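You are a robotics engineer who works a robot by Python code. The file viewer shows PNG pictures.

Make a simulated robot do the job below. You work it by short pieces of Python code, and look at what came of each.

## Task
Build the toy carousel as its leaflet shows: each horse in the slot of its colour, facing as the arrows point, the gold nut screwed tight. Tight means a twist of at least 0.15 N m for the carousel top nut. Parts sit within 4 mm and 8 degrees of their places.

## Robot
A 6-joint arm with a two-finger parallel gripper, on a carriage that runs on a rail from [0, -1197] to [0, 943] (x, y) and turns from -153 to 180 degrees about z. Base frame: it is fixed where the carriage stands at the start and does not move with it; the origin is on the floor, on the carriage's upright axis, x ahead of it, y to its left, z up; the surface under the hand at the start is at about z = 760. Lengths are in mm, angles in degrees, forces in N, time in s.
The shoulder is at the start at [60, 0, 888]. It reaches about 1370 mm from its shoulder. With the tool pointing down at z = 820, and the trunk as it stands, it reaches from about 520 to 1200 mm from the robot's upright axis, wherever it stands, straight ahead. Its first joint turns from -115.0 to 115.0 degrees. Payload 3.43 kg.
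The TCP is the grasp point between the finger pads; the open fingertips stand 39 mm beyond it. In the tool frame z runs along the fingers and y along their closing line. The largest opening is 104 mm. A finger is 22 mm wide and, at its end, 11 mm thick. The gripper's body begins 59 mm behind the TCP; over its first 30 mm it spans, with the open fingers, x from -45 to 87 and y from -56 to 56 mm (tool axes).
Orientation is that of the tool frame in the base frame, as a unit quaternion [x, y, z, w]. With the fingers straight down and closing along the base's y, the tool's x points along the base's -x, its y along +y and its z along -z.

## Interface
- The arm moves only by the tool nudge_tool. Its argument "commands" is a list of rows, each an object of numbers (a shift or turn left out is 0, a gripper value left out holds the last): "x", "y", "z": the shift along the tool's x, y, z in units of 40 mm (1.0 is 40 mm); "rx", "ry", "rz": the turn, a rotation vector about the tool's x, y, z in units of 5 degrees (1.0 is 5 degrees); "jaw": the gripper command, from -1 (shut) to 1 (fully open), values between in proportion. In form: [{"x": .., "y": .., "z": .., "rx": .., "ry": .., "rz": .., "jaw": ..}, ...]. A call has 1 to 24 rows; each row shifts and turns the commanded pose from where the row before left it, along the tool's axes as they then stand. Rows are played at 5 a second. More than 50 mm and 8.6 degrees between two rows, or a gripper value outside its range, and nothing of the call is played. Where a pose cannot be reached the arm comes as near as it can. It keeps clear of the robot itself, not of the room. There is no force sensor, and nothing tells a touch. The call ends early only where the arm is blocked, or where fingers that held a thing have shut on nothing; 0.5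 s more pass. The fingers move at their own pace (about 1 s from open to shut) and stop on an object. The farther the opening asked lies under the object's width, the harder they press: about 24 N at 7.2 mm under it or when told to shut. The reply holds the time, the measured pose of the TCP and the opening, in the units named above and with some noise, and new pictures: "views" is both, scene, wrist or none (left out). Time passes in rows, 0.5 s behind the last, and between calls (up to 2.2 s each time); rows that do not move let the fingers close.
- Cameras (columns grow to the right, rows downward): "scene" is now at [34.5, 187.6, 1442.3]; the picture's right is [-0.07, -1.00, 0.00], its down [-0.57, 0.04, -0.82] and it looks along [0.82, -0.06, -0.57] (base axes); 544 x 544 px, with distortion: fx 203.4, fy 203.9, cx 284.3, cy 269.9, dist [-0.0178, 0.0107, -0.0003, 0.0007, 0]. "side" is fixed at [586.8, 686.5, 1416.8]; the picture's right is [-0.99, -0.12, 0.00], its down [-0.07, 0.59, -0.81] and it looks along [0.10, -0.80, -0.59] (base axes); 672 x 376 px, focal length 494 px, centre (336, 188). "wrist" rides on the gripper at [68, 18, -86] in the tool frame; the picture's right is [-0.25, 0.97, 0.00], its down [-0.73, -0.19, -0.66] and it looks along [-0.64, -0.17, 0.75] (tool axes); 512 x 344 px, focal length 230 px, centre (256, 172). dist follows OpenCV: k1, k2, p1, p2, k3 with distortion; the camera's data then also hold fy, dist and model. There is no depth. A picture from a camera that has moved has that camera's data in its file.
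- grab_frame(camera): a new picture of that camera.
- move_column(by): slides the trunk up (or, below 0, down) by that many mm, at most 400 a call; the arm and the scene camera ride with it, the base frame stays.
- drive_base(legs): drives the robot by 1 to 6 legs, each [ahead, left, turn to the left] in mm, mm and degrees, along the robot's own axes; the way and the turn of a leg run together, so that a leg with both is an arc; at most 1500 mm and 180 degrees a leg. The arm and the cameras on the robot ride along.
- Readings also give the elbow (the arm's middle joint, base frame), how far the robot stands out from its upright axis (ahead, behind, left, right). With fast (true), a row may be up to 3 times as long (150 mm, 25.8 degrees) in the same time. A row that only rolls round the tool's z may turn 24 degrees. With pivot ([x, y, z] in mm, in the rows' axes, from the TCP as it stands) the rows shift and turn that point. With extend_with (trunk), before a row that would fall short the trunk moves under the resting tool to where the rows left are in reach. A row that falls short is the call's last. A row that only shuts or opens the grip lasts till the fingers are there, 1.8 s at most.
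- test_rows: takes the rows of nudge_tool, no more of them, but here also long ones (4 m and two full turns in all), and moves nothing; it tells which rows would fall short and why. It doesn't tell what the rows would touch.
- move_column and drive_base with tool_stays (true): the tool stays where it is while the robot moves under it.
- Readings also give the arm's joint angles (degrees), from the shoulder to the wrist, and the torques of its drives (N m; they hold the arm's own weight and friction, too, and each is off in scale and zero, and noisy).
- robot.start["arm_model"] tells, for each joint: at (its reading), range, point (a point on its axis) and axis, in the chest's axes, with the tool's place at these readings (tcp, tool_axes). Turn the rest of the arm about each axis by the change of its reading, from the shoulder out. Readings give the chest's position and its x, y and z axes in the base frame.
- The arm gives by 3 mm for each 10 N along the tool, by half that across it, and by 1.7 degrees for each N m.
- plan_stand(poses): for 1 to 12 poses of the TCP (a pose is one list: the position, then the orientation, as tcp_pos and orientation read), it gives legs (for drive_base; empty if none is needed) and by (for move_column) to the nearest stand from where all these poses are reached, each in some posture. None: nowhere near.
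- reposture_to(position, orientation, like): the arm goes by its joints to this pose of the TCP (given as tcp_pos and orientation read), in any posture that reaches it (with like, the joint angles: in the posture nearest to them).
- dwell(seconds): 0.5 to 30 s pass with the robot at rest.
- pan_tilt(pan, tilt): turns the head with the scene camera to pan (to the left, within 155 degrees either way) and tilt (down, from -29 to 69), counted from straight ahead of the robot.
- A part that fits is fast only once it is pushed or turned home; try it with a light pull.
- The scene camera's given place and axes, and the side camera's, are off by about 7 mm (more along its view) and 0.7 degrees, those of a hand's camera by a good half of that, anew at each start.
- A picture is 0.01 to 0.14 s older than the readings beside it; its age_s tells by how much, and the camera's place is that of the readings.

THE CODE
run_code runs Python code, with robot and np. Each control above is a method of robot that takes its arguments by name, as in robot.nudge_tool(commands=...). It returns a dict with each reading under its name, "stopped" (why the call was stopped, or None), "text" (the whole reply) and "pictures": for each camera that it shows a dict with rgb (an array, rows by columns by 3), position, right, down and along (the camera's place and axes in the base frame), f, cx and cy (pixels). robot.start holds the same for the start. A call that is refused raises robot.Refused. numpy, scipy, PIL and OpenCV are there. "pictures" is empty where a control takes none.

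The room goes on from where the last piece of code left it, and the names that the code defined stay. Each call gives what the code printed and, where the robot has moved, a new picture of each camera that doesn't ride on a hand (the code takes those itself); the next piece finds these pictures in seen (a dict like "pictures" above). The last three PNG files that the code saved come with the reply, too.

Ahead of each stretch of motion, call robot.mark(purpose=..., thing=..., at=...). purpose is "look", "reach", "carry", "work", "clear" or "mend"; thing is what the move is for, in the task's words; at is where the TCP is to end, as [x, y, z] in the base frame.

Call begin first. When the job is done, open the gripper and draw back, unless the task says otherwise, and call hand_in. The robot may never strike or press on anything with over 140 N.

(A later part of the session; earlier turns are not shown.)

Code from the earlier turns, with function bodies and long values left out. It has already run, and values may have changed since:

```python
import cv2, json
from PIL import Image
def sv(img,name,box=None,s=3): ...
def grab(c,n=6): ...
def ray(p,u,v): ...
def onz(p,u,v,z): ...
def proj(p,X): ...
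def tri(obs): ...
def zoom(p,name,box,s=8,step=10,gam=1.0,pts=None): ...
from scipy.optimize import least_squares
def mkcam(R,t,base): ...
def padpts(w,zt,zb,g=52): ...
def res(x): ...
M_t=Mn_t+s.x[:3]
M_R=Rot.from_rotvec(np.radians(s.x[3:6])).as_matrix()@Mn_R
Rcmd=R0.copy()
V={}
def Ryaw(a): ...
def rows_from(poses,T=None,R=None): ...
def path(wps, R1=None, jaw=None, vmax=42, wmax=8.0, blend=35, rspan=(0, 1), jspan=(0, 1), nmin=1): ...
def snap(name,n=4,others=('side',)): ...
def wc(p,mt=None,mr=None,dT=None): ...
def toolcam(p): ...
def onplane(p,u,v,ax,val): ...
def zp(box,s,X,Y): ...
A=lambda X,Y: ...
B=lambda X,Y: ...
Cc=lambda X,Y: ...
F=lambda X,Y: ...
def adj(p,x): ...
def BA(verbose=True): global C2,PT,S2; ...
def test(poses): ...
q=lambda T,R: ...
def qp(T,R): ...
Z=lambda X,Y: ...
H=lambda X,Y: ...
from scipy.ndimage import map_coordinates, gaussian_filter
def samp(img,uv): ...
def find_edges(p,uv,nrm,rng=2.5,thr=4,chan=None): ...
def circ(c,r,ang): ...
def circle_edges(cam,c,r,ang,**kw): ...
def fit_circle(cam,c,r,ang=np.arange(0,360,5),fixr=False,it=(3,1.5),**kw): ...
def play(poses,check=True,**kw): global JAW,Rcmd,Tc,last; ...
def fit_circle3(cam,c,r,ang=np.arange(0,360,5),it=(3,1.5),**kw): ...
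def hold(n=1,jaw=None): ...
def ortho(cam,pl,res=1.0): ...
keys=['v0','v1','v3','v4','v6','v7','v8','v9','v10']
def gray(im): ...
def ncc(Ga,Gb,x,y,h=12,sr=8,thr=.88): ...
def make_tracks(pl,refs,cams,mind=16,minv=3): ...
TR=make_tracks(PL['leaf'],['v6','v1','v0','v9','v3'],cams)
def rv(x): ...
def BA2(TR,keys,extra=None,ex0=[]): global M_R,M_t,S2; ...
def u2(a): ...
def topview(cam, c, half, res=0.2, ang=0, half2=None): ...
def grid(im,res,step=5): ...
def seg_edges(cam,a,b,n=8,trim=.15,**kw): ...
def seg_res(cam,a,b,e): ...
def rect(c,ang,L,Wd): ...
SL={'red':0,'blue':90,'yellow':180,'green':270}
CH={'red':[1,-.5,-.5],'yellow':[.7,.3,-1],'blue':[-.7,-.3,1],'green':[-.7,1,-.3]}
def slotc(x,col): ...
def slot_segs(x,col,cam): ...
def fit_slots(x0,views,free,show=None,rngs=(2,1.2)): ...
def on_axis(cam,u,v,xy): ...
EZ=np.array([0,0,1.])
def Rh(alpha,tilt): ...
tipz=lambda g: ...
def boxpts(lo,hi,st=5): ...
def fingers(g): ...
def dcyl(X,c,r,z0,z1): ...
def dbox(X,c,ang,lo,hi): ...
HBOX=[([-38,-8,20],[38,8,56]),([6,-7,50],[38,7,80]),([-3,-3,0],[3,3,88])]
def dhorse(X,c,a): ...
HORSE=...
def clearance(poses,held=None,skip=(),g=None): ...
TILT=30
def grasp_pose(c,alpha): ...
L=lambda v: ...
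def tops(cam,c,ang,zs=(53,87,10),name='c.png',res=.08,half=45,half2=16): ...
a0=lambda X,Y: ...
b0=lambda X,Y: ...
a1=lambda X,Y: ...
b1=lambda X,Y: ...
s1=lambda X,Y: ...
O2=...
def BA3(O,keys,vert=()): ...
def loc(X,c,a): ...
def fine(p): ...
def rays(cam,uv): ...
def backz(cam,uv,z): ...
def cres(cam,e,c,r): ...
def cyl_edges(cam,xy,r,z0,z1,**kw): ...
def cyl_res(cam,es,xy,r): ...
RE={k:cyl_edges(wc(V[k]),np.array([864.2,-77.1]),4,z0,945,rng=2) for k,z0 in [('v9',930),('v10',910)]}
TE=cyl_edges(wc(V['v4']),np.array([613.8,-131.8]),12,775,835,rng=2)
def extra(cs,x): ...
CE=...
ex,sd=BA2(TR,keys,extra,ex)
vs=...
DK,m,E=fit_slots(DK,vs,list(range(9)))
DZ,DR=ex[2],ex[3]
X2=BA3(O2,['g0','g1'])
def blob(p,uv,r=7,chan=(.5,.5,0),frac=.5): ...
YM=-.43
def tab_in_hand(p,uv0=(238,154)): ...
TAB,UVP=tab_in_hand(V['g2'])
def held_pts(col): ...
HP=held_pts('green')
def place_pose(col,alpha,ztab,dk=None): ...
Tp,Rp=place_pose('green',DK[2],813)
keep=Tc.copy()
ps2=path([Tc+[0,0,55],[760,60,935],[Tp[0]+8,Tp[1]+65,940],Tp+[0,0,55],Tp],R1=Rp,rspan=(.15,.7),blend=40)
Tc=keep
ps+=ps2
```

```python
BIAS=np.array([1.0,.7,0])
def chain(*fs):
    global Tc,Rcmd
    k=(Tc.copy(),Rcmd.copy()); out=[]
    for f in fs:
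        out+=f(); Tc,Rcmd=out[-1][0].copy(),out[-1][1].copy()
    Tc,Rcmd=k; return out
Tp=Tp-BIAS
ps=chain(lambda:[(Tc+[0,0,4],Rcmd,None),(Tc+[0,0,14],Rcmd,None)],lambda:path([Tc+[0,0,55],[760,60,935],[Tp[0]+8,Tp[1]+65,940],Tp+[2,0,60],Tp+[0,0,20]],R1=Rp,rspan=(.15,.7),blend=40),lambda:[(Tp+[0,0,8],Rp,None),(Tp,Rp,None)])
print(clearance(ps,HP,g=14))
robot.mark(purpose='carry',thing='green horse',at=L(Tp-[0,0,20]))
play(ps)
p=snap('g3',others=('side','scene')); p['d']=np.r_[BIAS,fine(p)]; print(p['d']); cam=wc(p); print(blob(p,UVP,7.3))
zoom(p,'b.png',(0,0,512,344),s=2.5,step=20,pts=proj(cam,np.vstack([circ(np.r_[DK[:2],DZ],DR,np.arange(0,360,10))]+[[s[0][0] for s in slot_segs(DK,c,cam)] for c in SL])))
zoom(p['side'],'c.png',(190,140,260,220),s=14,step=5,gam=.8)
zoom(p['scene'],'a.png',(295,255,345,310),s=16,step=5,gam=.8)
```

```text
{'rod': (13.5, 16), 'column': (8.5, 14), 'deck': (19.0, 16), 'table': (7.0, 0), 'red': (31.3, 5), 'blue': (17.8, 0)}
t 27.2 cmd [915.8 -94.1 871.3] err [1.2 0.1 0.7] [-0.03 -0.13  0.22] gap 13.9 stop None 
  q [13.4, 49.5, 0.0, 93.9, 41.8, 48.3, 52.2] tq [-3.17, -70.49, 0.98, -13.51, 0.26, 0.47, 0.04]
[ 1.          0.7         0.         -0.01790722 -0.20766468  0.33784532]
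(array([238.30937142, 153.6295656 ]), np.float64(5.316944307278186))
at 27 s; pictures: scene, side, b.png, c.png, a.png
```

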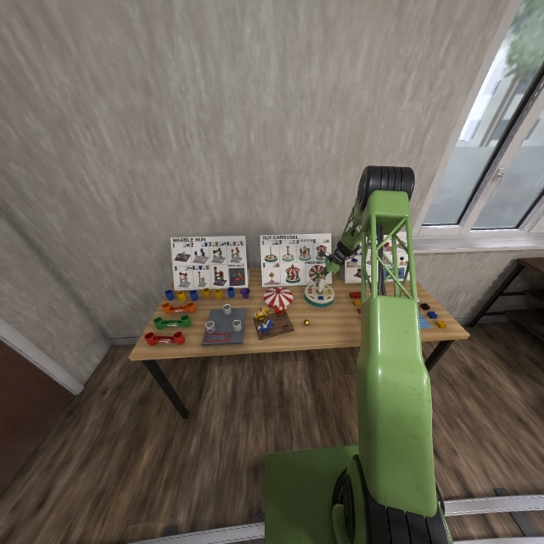

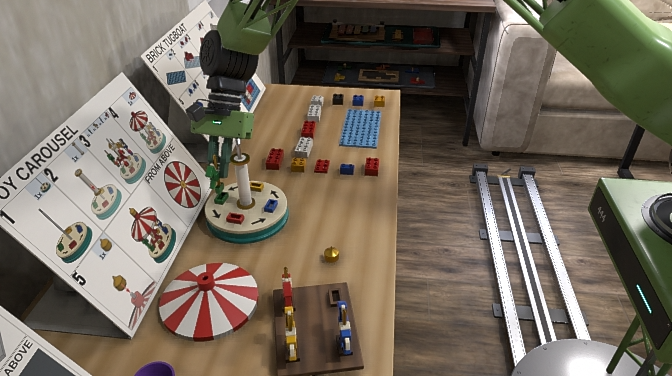

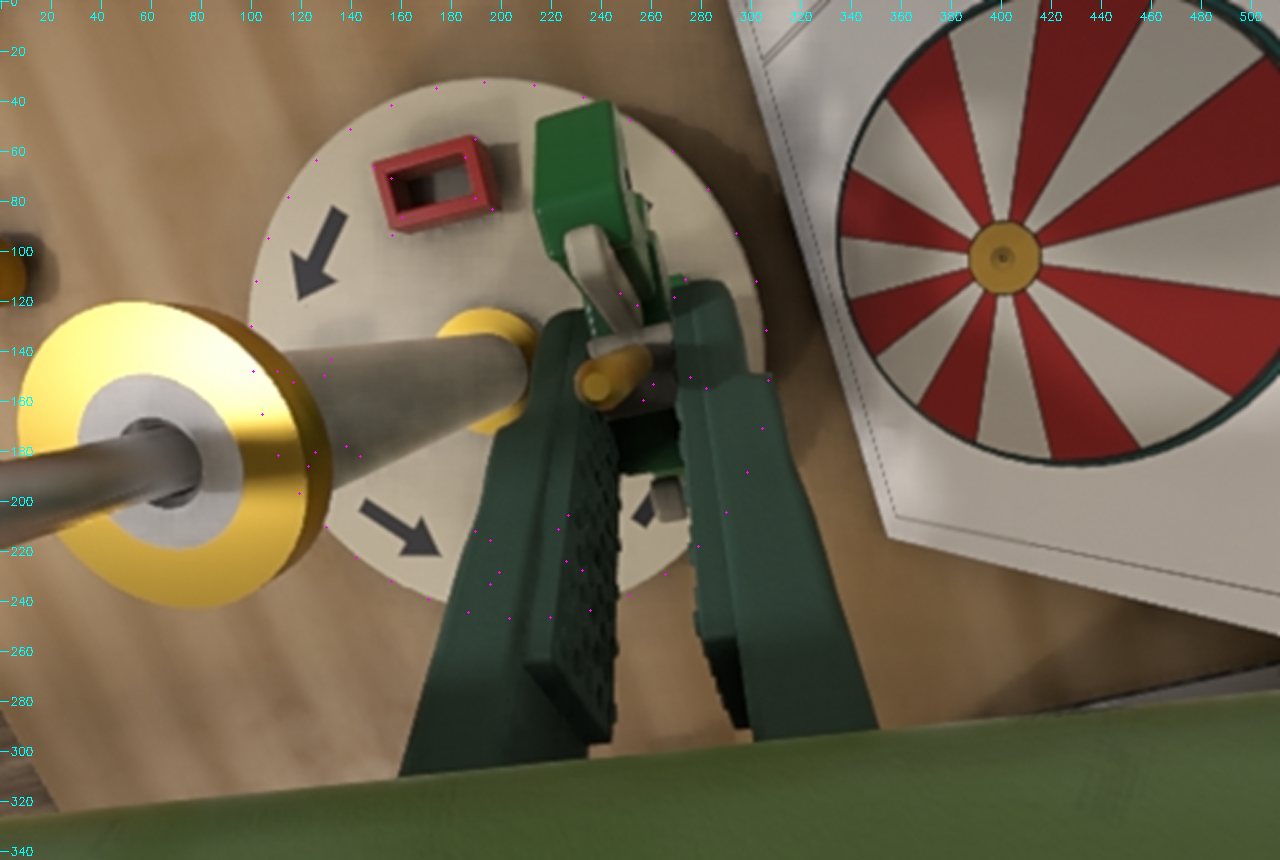

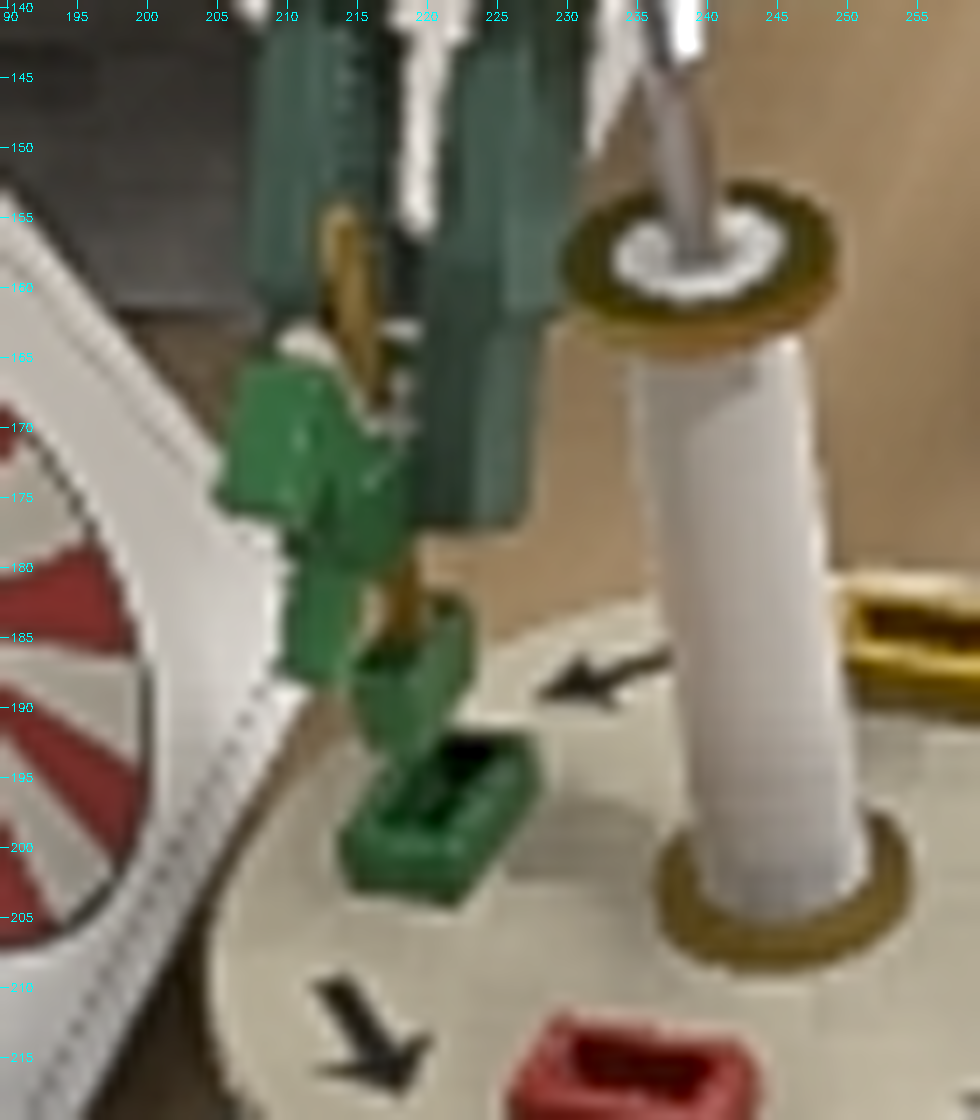

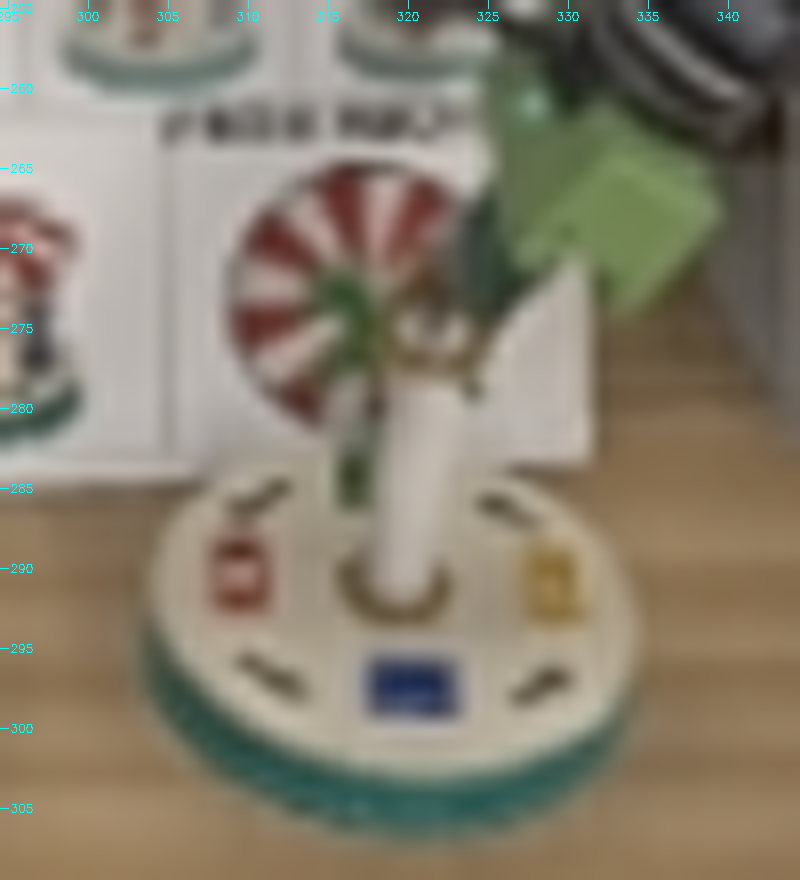

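```python
def occl_mask(p,extra_w=(),held=None):
    m=np.zeros(p['rgb'].shape[:2],np.uint8); tcam=toolcam(p); cam=wc(p); g=p['gap']; t=tipz(g)
    def hull(uv): cv2.fillConvexPoly(m,cv2.convexHull(np.clip(uv,-3000,3000).round().astype(np.int32)),1)
    for sg in(1,-1):
        hull(proj(tcam,boxpts([-11,g/2-1,-50],[11,g/2+12,t],20)*[1,sg,1])); hull(proj(tcam,boxpts([-11,g/2,-50],[11,g/2+16,t-18],20)*[1,sg,1]))
    hull(np.array([[0,324],[512,272],[512,344],[0,344]]))
    if held is not None: hull(proj(tcam,held))
    for X in extra_w:
        X=X[(X-cam['position'])@cam['along']>10]
        if len(X)>2: hull(proj(cam,X))
    return cv2.dilate(m,np.ones((9,9),np.uint8))
def world_occ():
    A_=np.arange(0,360,20); o=[np.vstack([circ(np.r_[DK[:2],z],r,A_) for z in zs]) for r,zs in [(12.5,(793,900)),(19,(899,903)),(19,(791,796)),(4,(900,948))]]
    for c,a in HORSE.values():
        for b in HBOX: o.append(boxpts(*b,20)@np.stack([u2(a),u2(a+90),EZ],0)+c)
    return o
def localize(p,cols,held=None,show=None,freephi=True):
    mask=occl_mask(p,world_occ(),held); pri=np.r_[p['Tm']-p['T'],fine(p)]; x=np.r_[p.get('d',pri),0.]
    def keep(e): return e[mask[e[:,1].round().astype(int),e[:,0].round().astype(int)]==0] if len(e) else e
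    def dk(x): d=DK.copy(); d[2]+=x[6]; return d
    for rng in(3.5,2,1.2):
        cam=wc(p,dT=x[:6]); ce=keep(circle_edges(cam,np.r_[DK[:2],DZ],DR,np.arange(0,360,3),rng=rng,chan=[-.3,-.6,-.6],thr=5)); E=[]
        Xc=backz(cam,ce,DZ); ce=ce[((Xc-cam['position'])[:,:2]*(Xc[:,:2]-DK[:2])).sum(1)>0]
        for col in cols:
            for i,((a,b),sg) in enumerate(slot_segs(dk(x),col,cam)):
                m=(a+b)/2; c=slotc(dk(x),col)
                if sg<0 and (m-c)@(cam['position']-m)>0: continue
                u=proj(cam,[a,b,c]); d=u[1]-u[0]; s_=np.sign(np.array([d[1],-d[0]])@(u[0]-u[2]))*sg
                e=keep(seg_edges(cam,a,b,n=10 if i%2==0 else 6,rng=min(rng,2.5),chan=s_*np.array(CH[col]),thr=3))
                if len(e): E.append((col,i,e))
        def res(x):
            cam=wc(p,dT=x[:6])
            return np.concatenate([cres(cam,ce,np.r_[DK[:2],DZ],DR)/.4]+[seg_res(cam,*slot_segs(dk(x),col,cam)[i][0],e)/.5 for col,i,e in E]+[(x[:6]-pri)/[2,2,.5,.06,.06,.06],[x[6]/(5 if freephi else .01)]])
        s=least_squares(res,x,loss='soft_l1'); x=s.x
    p['d']=x[:6]; p['dphi']=x[6]; print('loc',x.round(2),'read',pri.round(2),'n',len(ce),sum(len(e) for _,_,e in E),'res',round(np.median(np.abs(s.fun))*.4,2))
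    if show: zoom(p,show,(0,0,512,344),s=2.5,step=20,pts=np.vstack([ce]+[e for _,_,e in E]))
    return dk(x)
def truepose(p): return p['T']+p['d'][:3],rv(p['d'][3:])@p['R']
def tab_err(p,col,dk):
    T,R=truepose(p); X=T+R@TAB; c=slotc(dk,col); a=np.degrees(np.arctan2(R[1,1],R[0,1]))+90
    da=(dk[2]+SL[col]+90-a+90)%180-90; print('tab',X.round(2),'to go',(c-X).round(2),'yaw',round(da,2)); return (c-X)*[1,1,0],da
p=V['g3']; dk=localize(p,['red'],HP,'b.png'); err,da=tab_err(p,'green',dk)
a=V['g2']['rgb'][30:215,200:300]; b=p['rgb'][30:215,200:300]
ea=cv2.Canny(cv2.GaussianBlur(cv2.resize(a,None,fx=6,fy=6,interpolation=cv2.INTER_CUBIC),(0,0),2),15,30); bb=cv2.resize(b,None,fx=6,fy=6,interpolation=cv2.INTER_CUBIC); bb[ea>0]=(255,0,255); Image.fromarray(bb).save('a.png')
def side_tab(p,col,dk,box,name='c.png',s=20):
    T,R=truepose(p); X=T+R@TAB; a=dk[2]+SL[col]+90
    pts=[s_[0] for z in(0,15) for s_ in rect(X+[0,0,z],a,22,10)]+[s_[0][0] for s_ in slot_segs(dk,col,None)]+[X+[0,0,87.6]]
    zoom(p['side'],name,box,s=s,step=5,gam=.8,pts=proj(S2,pts))
side_tab(p,'green',dk,(200,150,240,210))
```

```text
loc [ 1.49 -0.99  0.33  0.03 -0.23  0.34 -0.09] read [ 1.25  0.12  0.71 -0.02 -0.21  0.34] n 43 48 res 0.13
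tab [918.25 -85.5  813.34] to go [ -0.67   1.57 -10.85] yaw -0.43
at 27 s; pictures: b.png, a.png, c.png
```

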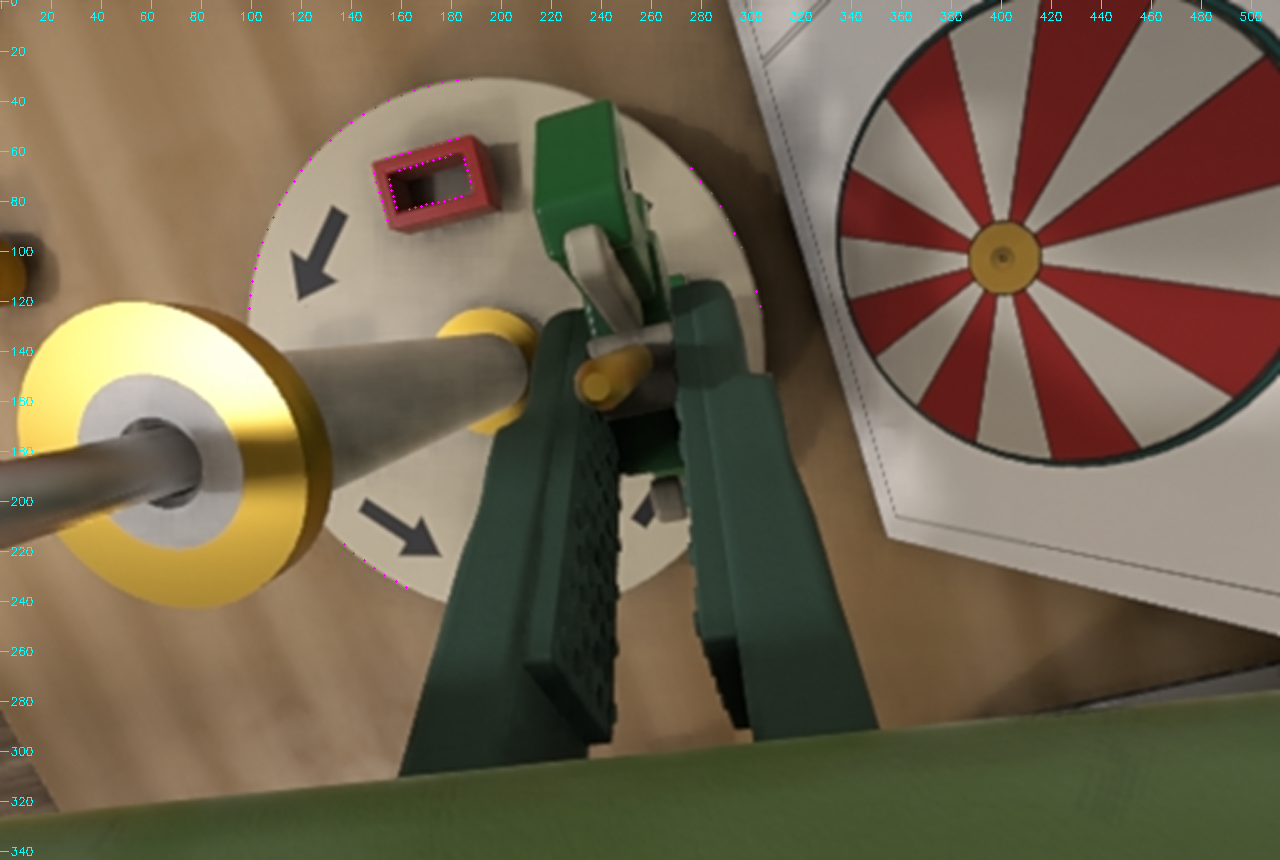

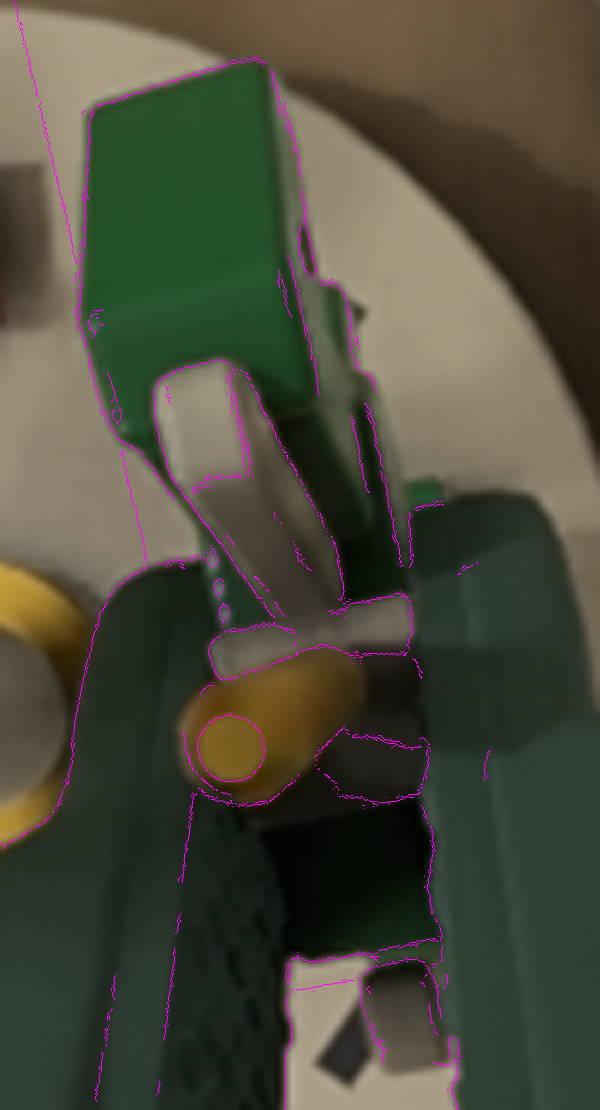

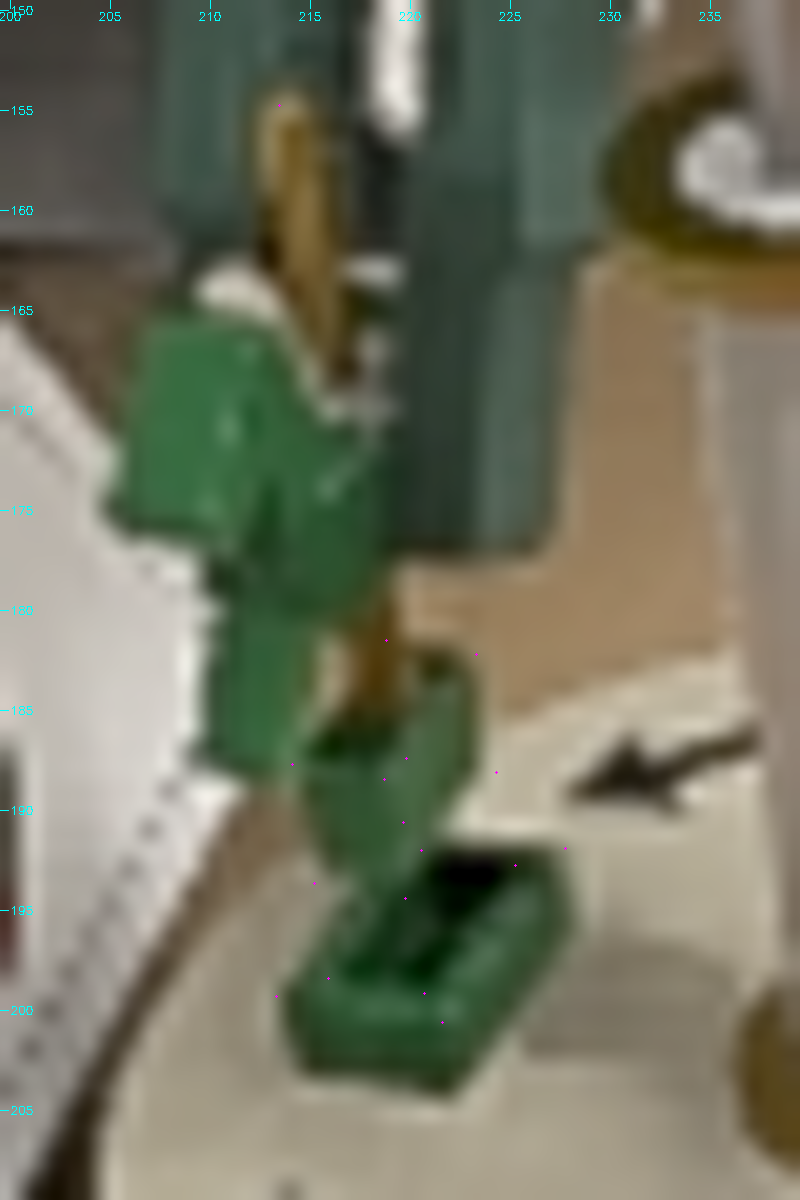

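```python
def aim(p,col,alpha_off,ztab,dk):
    T,R=place_pose(col,dk[2]+alpha_off,ztab,dk); return T-p['d'][:3],rv(-p['d'][3:])@R
T1,R1=aim(p,'green',0,804.5,dk)
play([((T1+[0,0,3]),R1,None),(T1,R1,None)])
d0=p['d']; p=snap('g4'); p['d']=d0; dk=localize(p,['red'],HP); err,da=tab_err(p,'green',dk)
side_tab(p,'green',dk,(200,150,240,210),s=14)
```

```text
t 27.9 cmd [915.2 -92.5 862.5] err [ 0.8  1.1 -0.7] [0.03 0.08 0.27] gap 13.9 stop None 
  q [13.2, 50.1, 0.0, 94.1, 42.2, 47.8, 52.5] tq [-0.35, -68.17, 0.31, -12.84, 0.4, 0.87, -0.03]
loc [ 1.34  0.07 -0.5   0.13 -0.03  0.22 -0.04] read [ 0.76  1.11 -0.66  0.06 -0.02  0.22] n 53 48 res 0.11
tab [917.25 -82.78 803.69] to go [ 0.34 -1.11 -1.2 ] yaw 0.17
at 28 s; pictures: scene, side, c.png
```

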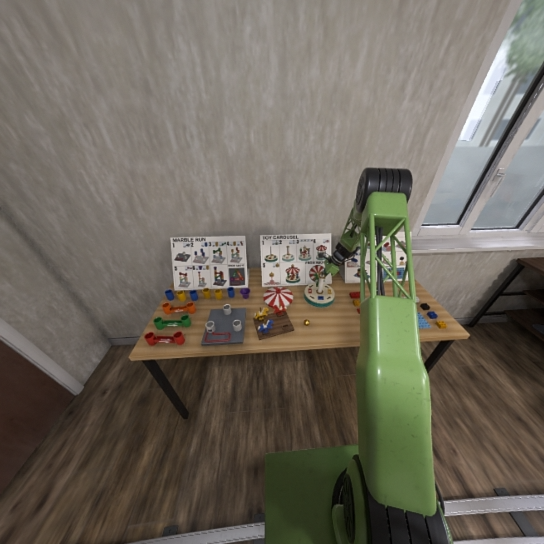

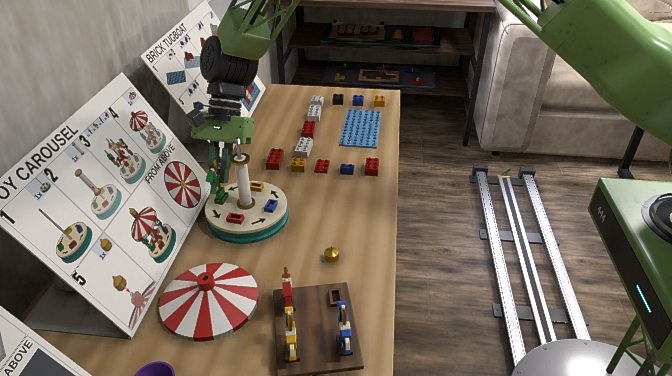

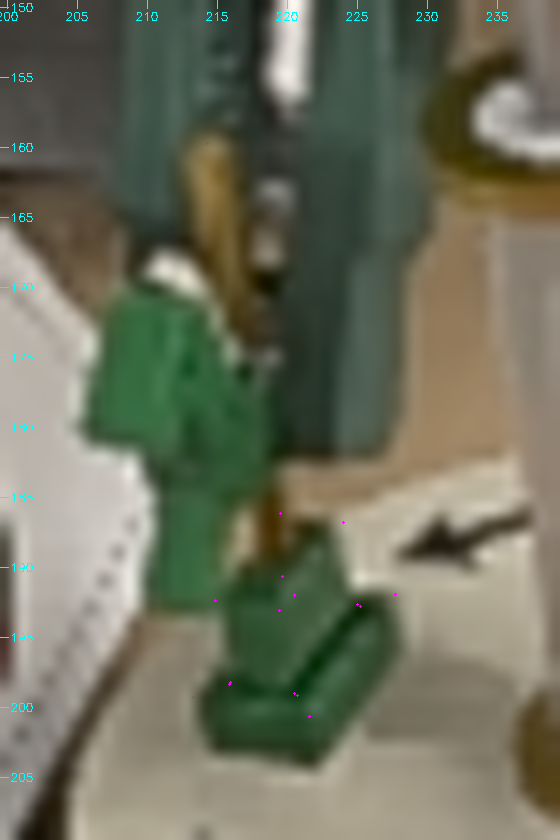

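```python
def inhand(a,b,name='a.png',s=5):
    a=a['rgb'][30:235,195:305]; b=b['rgb'][30:235,195:305]
    ea=cv2.Canny(cv2.GaussianBlur(cv2.resize(a,None,fx=s,fy=s,interpolation=cv2.INTER_CUBIC),(0,0),2),15,30); bb=cv2.resize(b,None,fx=s,fy=s,interpolation=cv2.INTER_CUBIC); bb[ea>0]=(255,0,255); Image.fromarray(bb).save(name)
T1=Tc+[.2,-1.4,0]
play([(T1+[0,0,-dz],Rcmd,None) for dz in(.7,3,5.5,8)])
d0=p['d']; p=snap('g5'); p['d']=d0; dk=localize(p,['red'],HP); err,da=tab_err(p,'green',dk)
side_tab(p,'green',dk,(200,150,240,210),s=14); inhand(V['g3'],p)
```

```text
t 28.9 cmd [915.4 -93.9 854.5] err [1.8 0.2 0. ] [0.13 0.31 0.33] gap 13.9 stop None 
  q [13.3, 50.7, 0.0, 93.9, 42.2, 47.7, 52.2] tq [-2.64, -67.02, -0.13, -16.2, 0.45, -0.01, -0.09]
loc [ 1.84  0.05 -0.57  0.15  0.3   0.28 -0.19] read [1.76 0.21 0.04 0.05 0.38 0.28] n 55 48 res 0.16
tab [917.6  -84.18 795.61] to go [-0.04  0.15  6.87] yaw -0.05
at 29 s; pictures: scene, side, c.png, a.png
```

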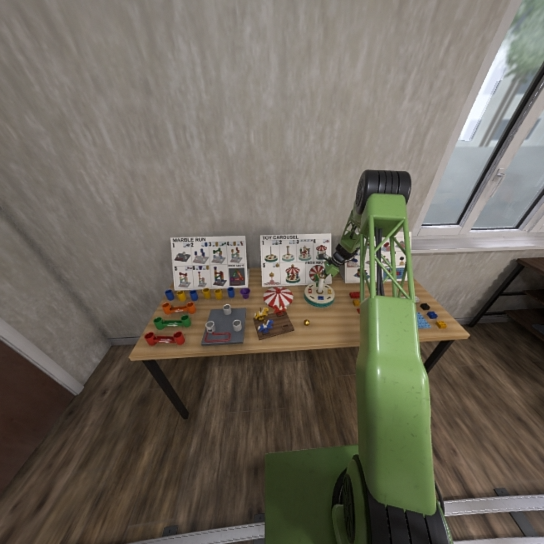

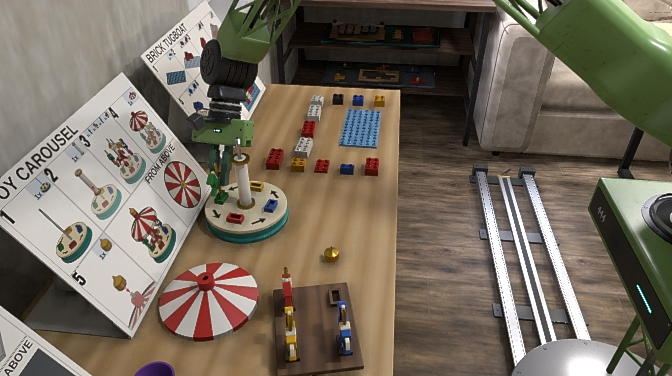

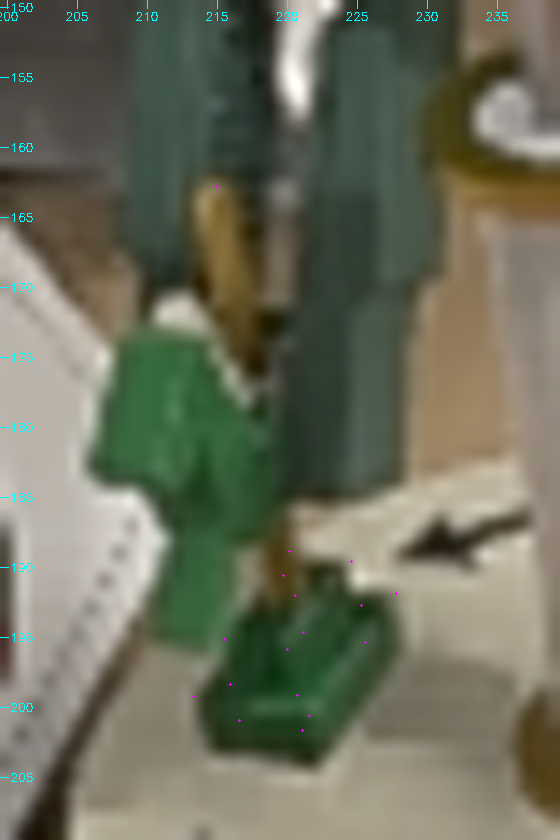

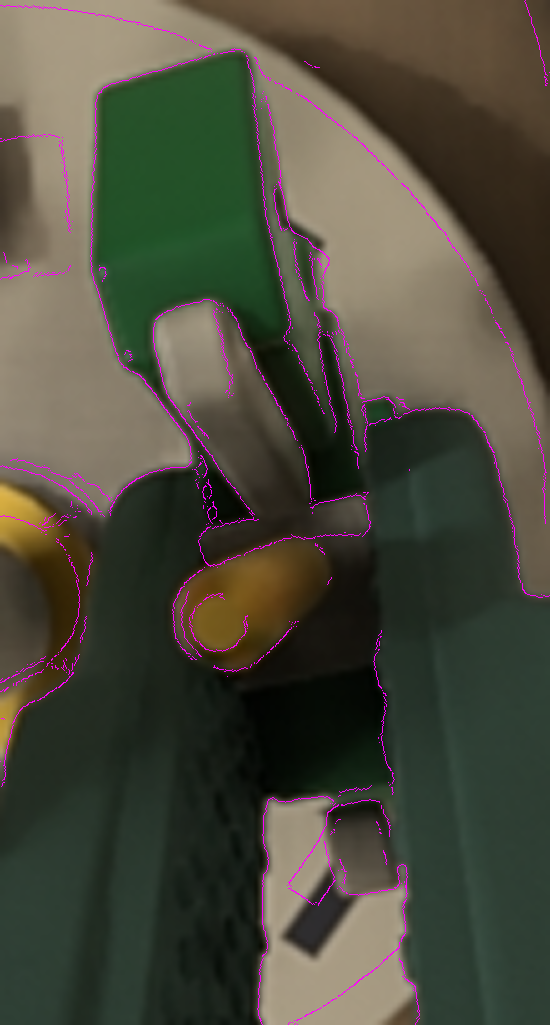

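```python
robot.mark(purpose='work',thing='green horse',at=L(Tc-[0,0,4]))
T1=Tc.copy()
play([(T1+[0,0,-dz],Rcmd,None) for dz in(2.5,5,7,8.5)])
d0=p['d']; p=snap('g6'); p['d']=np.r_[d0[:2],p['Tm'][2]-Tc[2],fine(p)]; dk=localize(p,['red'],HP); err,da=tab_err(p,'green',dk)
side_tab(p,'green',dk,(200,150,240,210),s=14); inhand(V['g3'],p)
```

```text
t 29.9 cmd [915.4 -93.9 846. ] err [1.3 1.  3.4] [ 0.13 -0.03  0.32] gap 13.9 stop None 
  q [13.3, 51.0, 0.0, 94.1, 42.8, 47.2, 51.4] tq [0.41, -60.19, 1.09, -13.4, 0.17, -0.14, -0.22]
loc [ 1.41  0.11  3.35  0.16 -0.1   0.24 -0.16] read [ 1.26  1.01  3.44  0.1  -0.03  0.24] n 57 48 res 0.15
tab [917.58 -84.11 791.04] to go [-1.000e-02  1.100e-01  1.145e+01] yaw 0.03
at 30 s; pictures: scene, side, c.png, a.png
```

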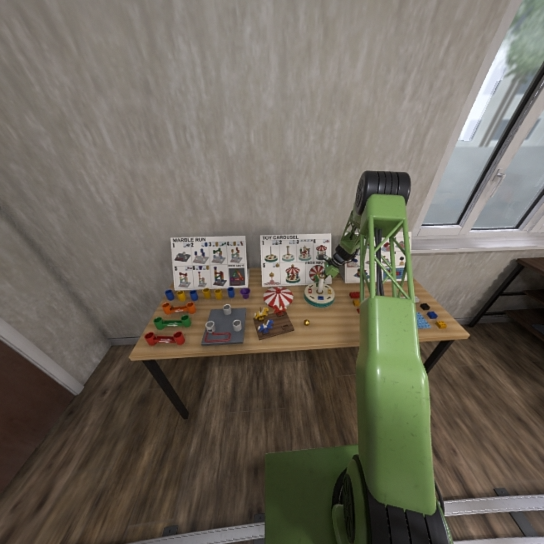

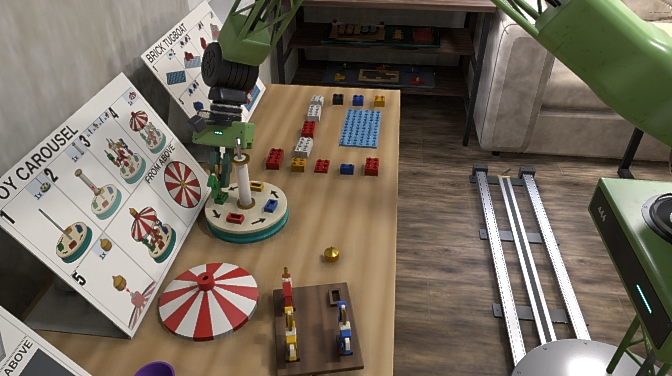

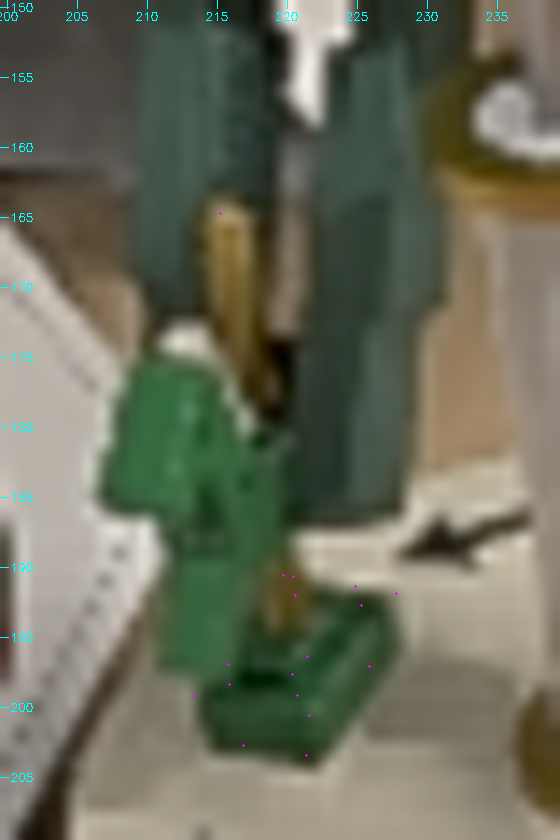

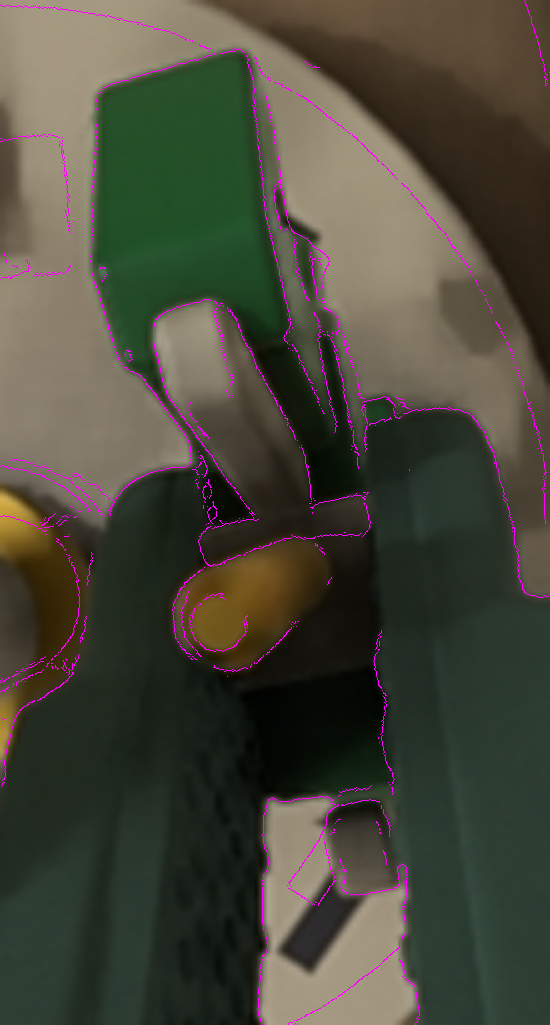

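```python
T1=Tc.copy()
play([(T1+[0,0,-dz],Rcmd,None) for dz in(1.5,3)])
def check(name,col,cols):
    global p,dk
    d0=p['d']; p=snap(name); p['d']=np.r_[d0[:2],p['Tm'][2]-Tc[2],fine(p)]; dk=localize(p,cols,HP); return tab_err(p,col,dk)
check('g7','green',['red'])
play([(np.r_[T1[:2],z],Rcmd,None) for z in(847,850.5,852.3)])
check('g8','green',['red'])
inhand(V['g7'],p)
def flick(a,b,box,name,s=6):
    x0,y0,x1,y1=box; A_=a['rgb'][y0:y1,x0:x1].astype(int);B_=b['rgb'][y0:y1,x0:x1].astype(int)
    sv(np.hstack([B_,np.clip(128+2*(B_-A_),0,255)]).astype(np.uint8),name,s=s)
flick(V['g7']['side'],p['side'],(195,125,295,250),'c.png'); flick(V['g7'],p,(60,0,340,280),'b.png',s=2.3)
```

```text
t 30.4 cmd [915.4 -93.9 843. ] err [1.2 0.8 6.3] [ 0.2  -0.11  0.3 ] gap 13.9 stop None 
  q [13.3, 51.0, 0.0, 94.1, 42.9, 47.2, 51.3] tq [-1.05, -55.81, -0.65, -10.72, -0.12, -0.76, 0.07]
loc [ 1.42 -0.03  6.2   0.32 -0.11  0.3  -0.11] read [ 1.16  0.81  6.34  0.27 -0.05  0.3 ] n 57 48 res 0.15
tab [917.6  -84.09 790.92] to go [-0.02  0.13 11.57] yaw 0.01
t 31.2 cmd [915.4 -93.9 852.3] err [ 1.7  0.9 -0.7] [-0.05  0.05  0.09] gap 13.9 stop None 
  q [13.3, 50.7, 0.0, 94.1, 42.5, 47.3, 51.8] tq [-2.0, -67.2, 0.92, -14.79, 0.54, 0.57, 0.2]
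loc [ 1.54  0.12  0.22  0.14  0.05  0.28 -0.08] read [ 1.66  0.91 -0.7   0.13  0.08  0.28] n 56 48 res 0.15
tab [917.56 -84.12 794.25] to go [0.02 0.19 8.23] yaw 0.07
at 31 s; pictures: scene, side, a.png, c.png, b.png
```

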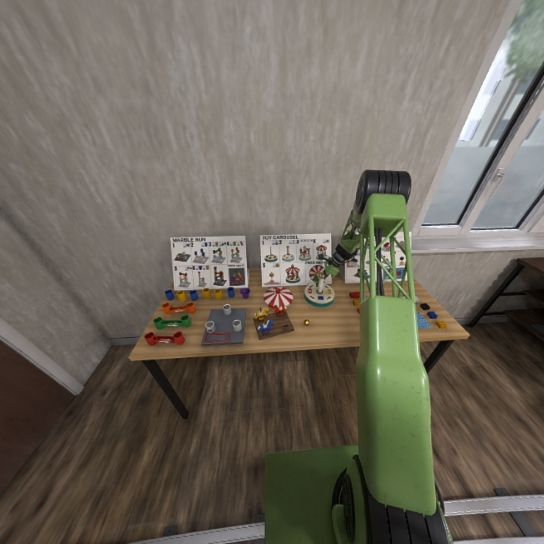

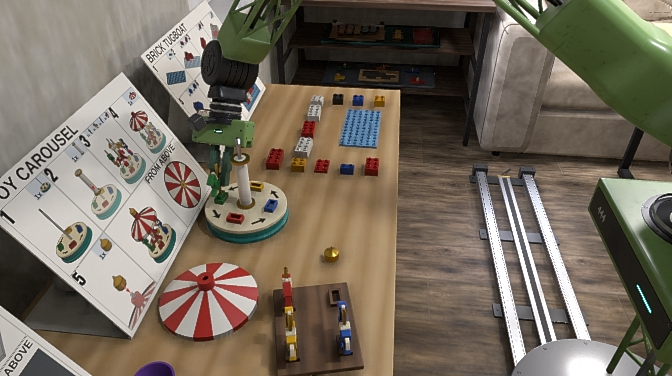

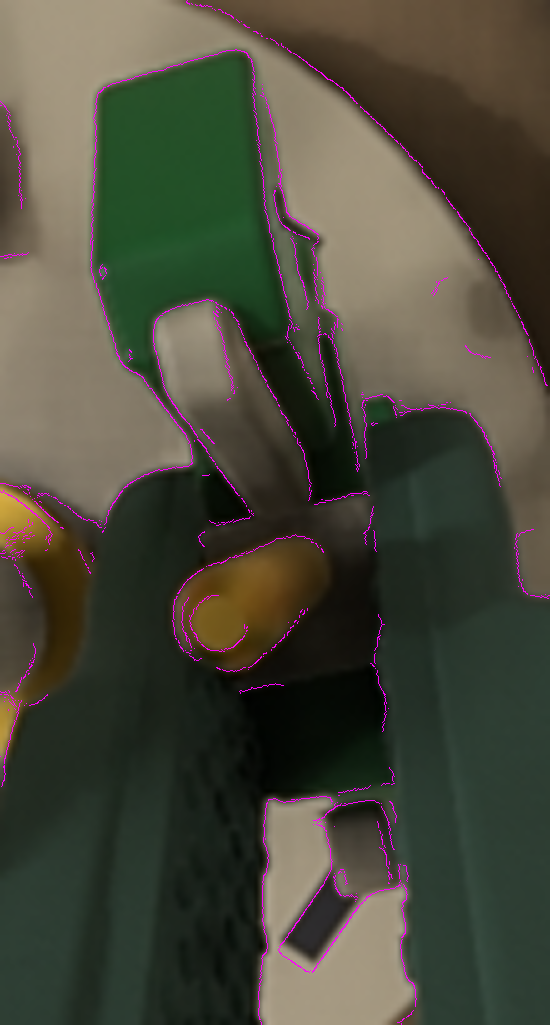

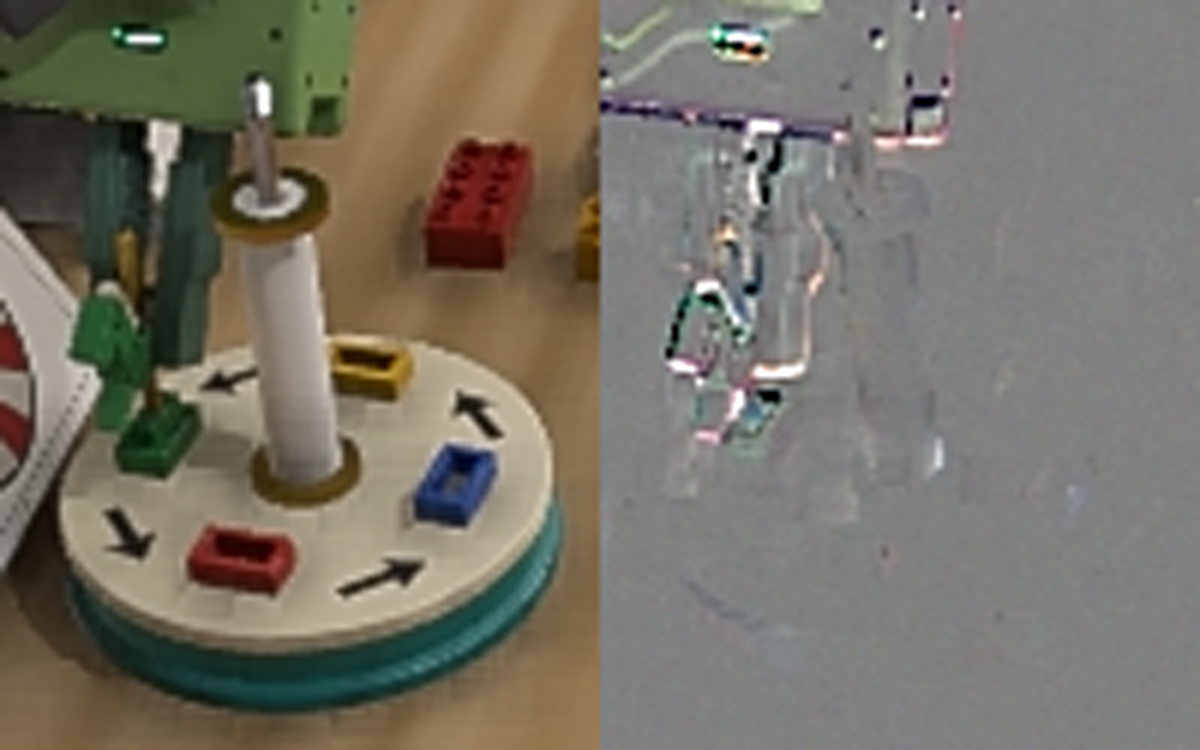

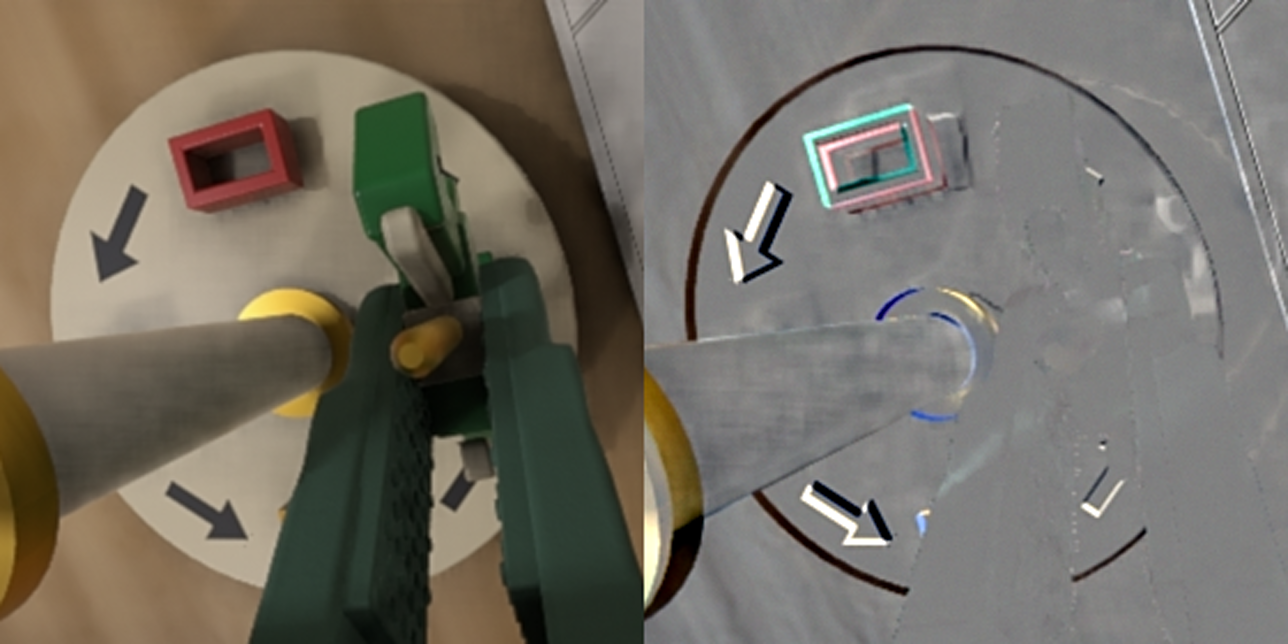

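```python
def best_z(ka,kb,c,zs,half=17):
    out=[]
    for z in zs:
        A_,B_=[gray(topview(wc(V[k]) if isinstance(k,str) else k,np.r_[c[:2],z],half,.3)) for k in(ka,kb)]
        out.append(np.corrcoef(A_.ravel(),B_.ravel())[0,1])
    return round(zs[np.argmax(out)],2),round(max(out),3)
zs=np.arange(784,800,.25)
for ka,kb,a in [('v10','g3',82.4+140),('v9','g6',82.4+140),('v7','v3',82.4+225)]:
    print(ka,kb,best_z(ka,kb,np.r_[DK[:2],0]+64*u2(a),zs,half=10))
sc=dict(S2,rgb=V['v5']['side']['rgb'])
for k,a in[('v10',140),('g3',45),('g3',135),('v7',315)]: print(k,best_z(k,sc,np.r_[DK[:2],0]+64*u2(82.4+a),zs,half=12))
# side elevation of the held horse, unwarped onto its own middle plane
ims=[]
for k in['g3','g7']:
    T,R=truepose(V[k]); X=T+R@TAB; a=u2(DK[2]); n=u2(DK[2]+90)
    im=ortho(dict(S2,rgb=V[k]['side']['rgb']),(X+n*5-a*30+EZ*30,a,-EZ,60,60),.1)[0]; ims.append(grid(im,.1))
sv(np.hstack(ims),'a.png',s=1)
tr=np.array([655.8,132.2,0])
zoom(V['g8']['side'],'b.png',(320,275,355,315),s=24,step=5,gam=.55,pts=proj(S2,[s_[0] for z,l,w_ in[(767,34,22),(775,34,22),(775,24,12)] for s_ in rect(tr+EZ*z,104.4,l,w_)]))
```

```text
v10 g3 (np.float64(792.25), np.float64(0.995))
v9 g6 (np.float64(792.25), np.float64(0.991))
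v7 v3 (np.float64(792.5), np.float64(0.882))
v10 (np.float64(792.0), np.float64(0.873))
g3 (np.float64(792.25), np.float64(0.951))
g3 (np.float64(792.0), np.float64(0.953))
v7 (np.float64(792.5), np.float64(0.986))
at 31 s; pictures: a.png, b.png
```

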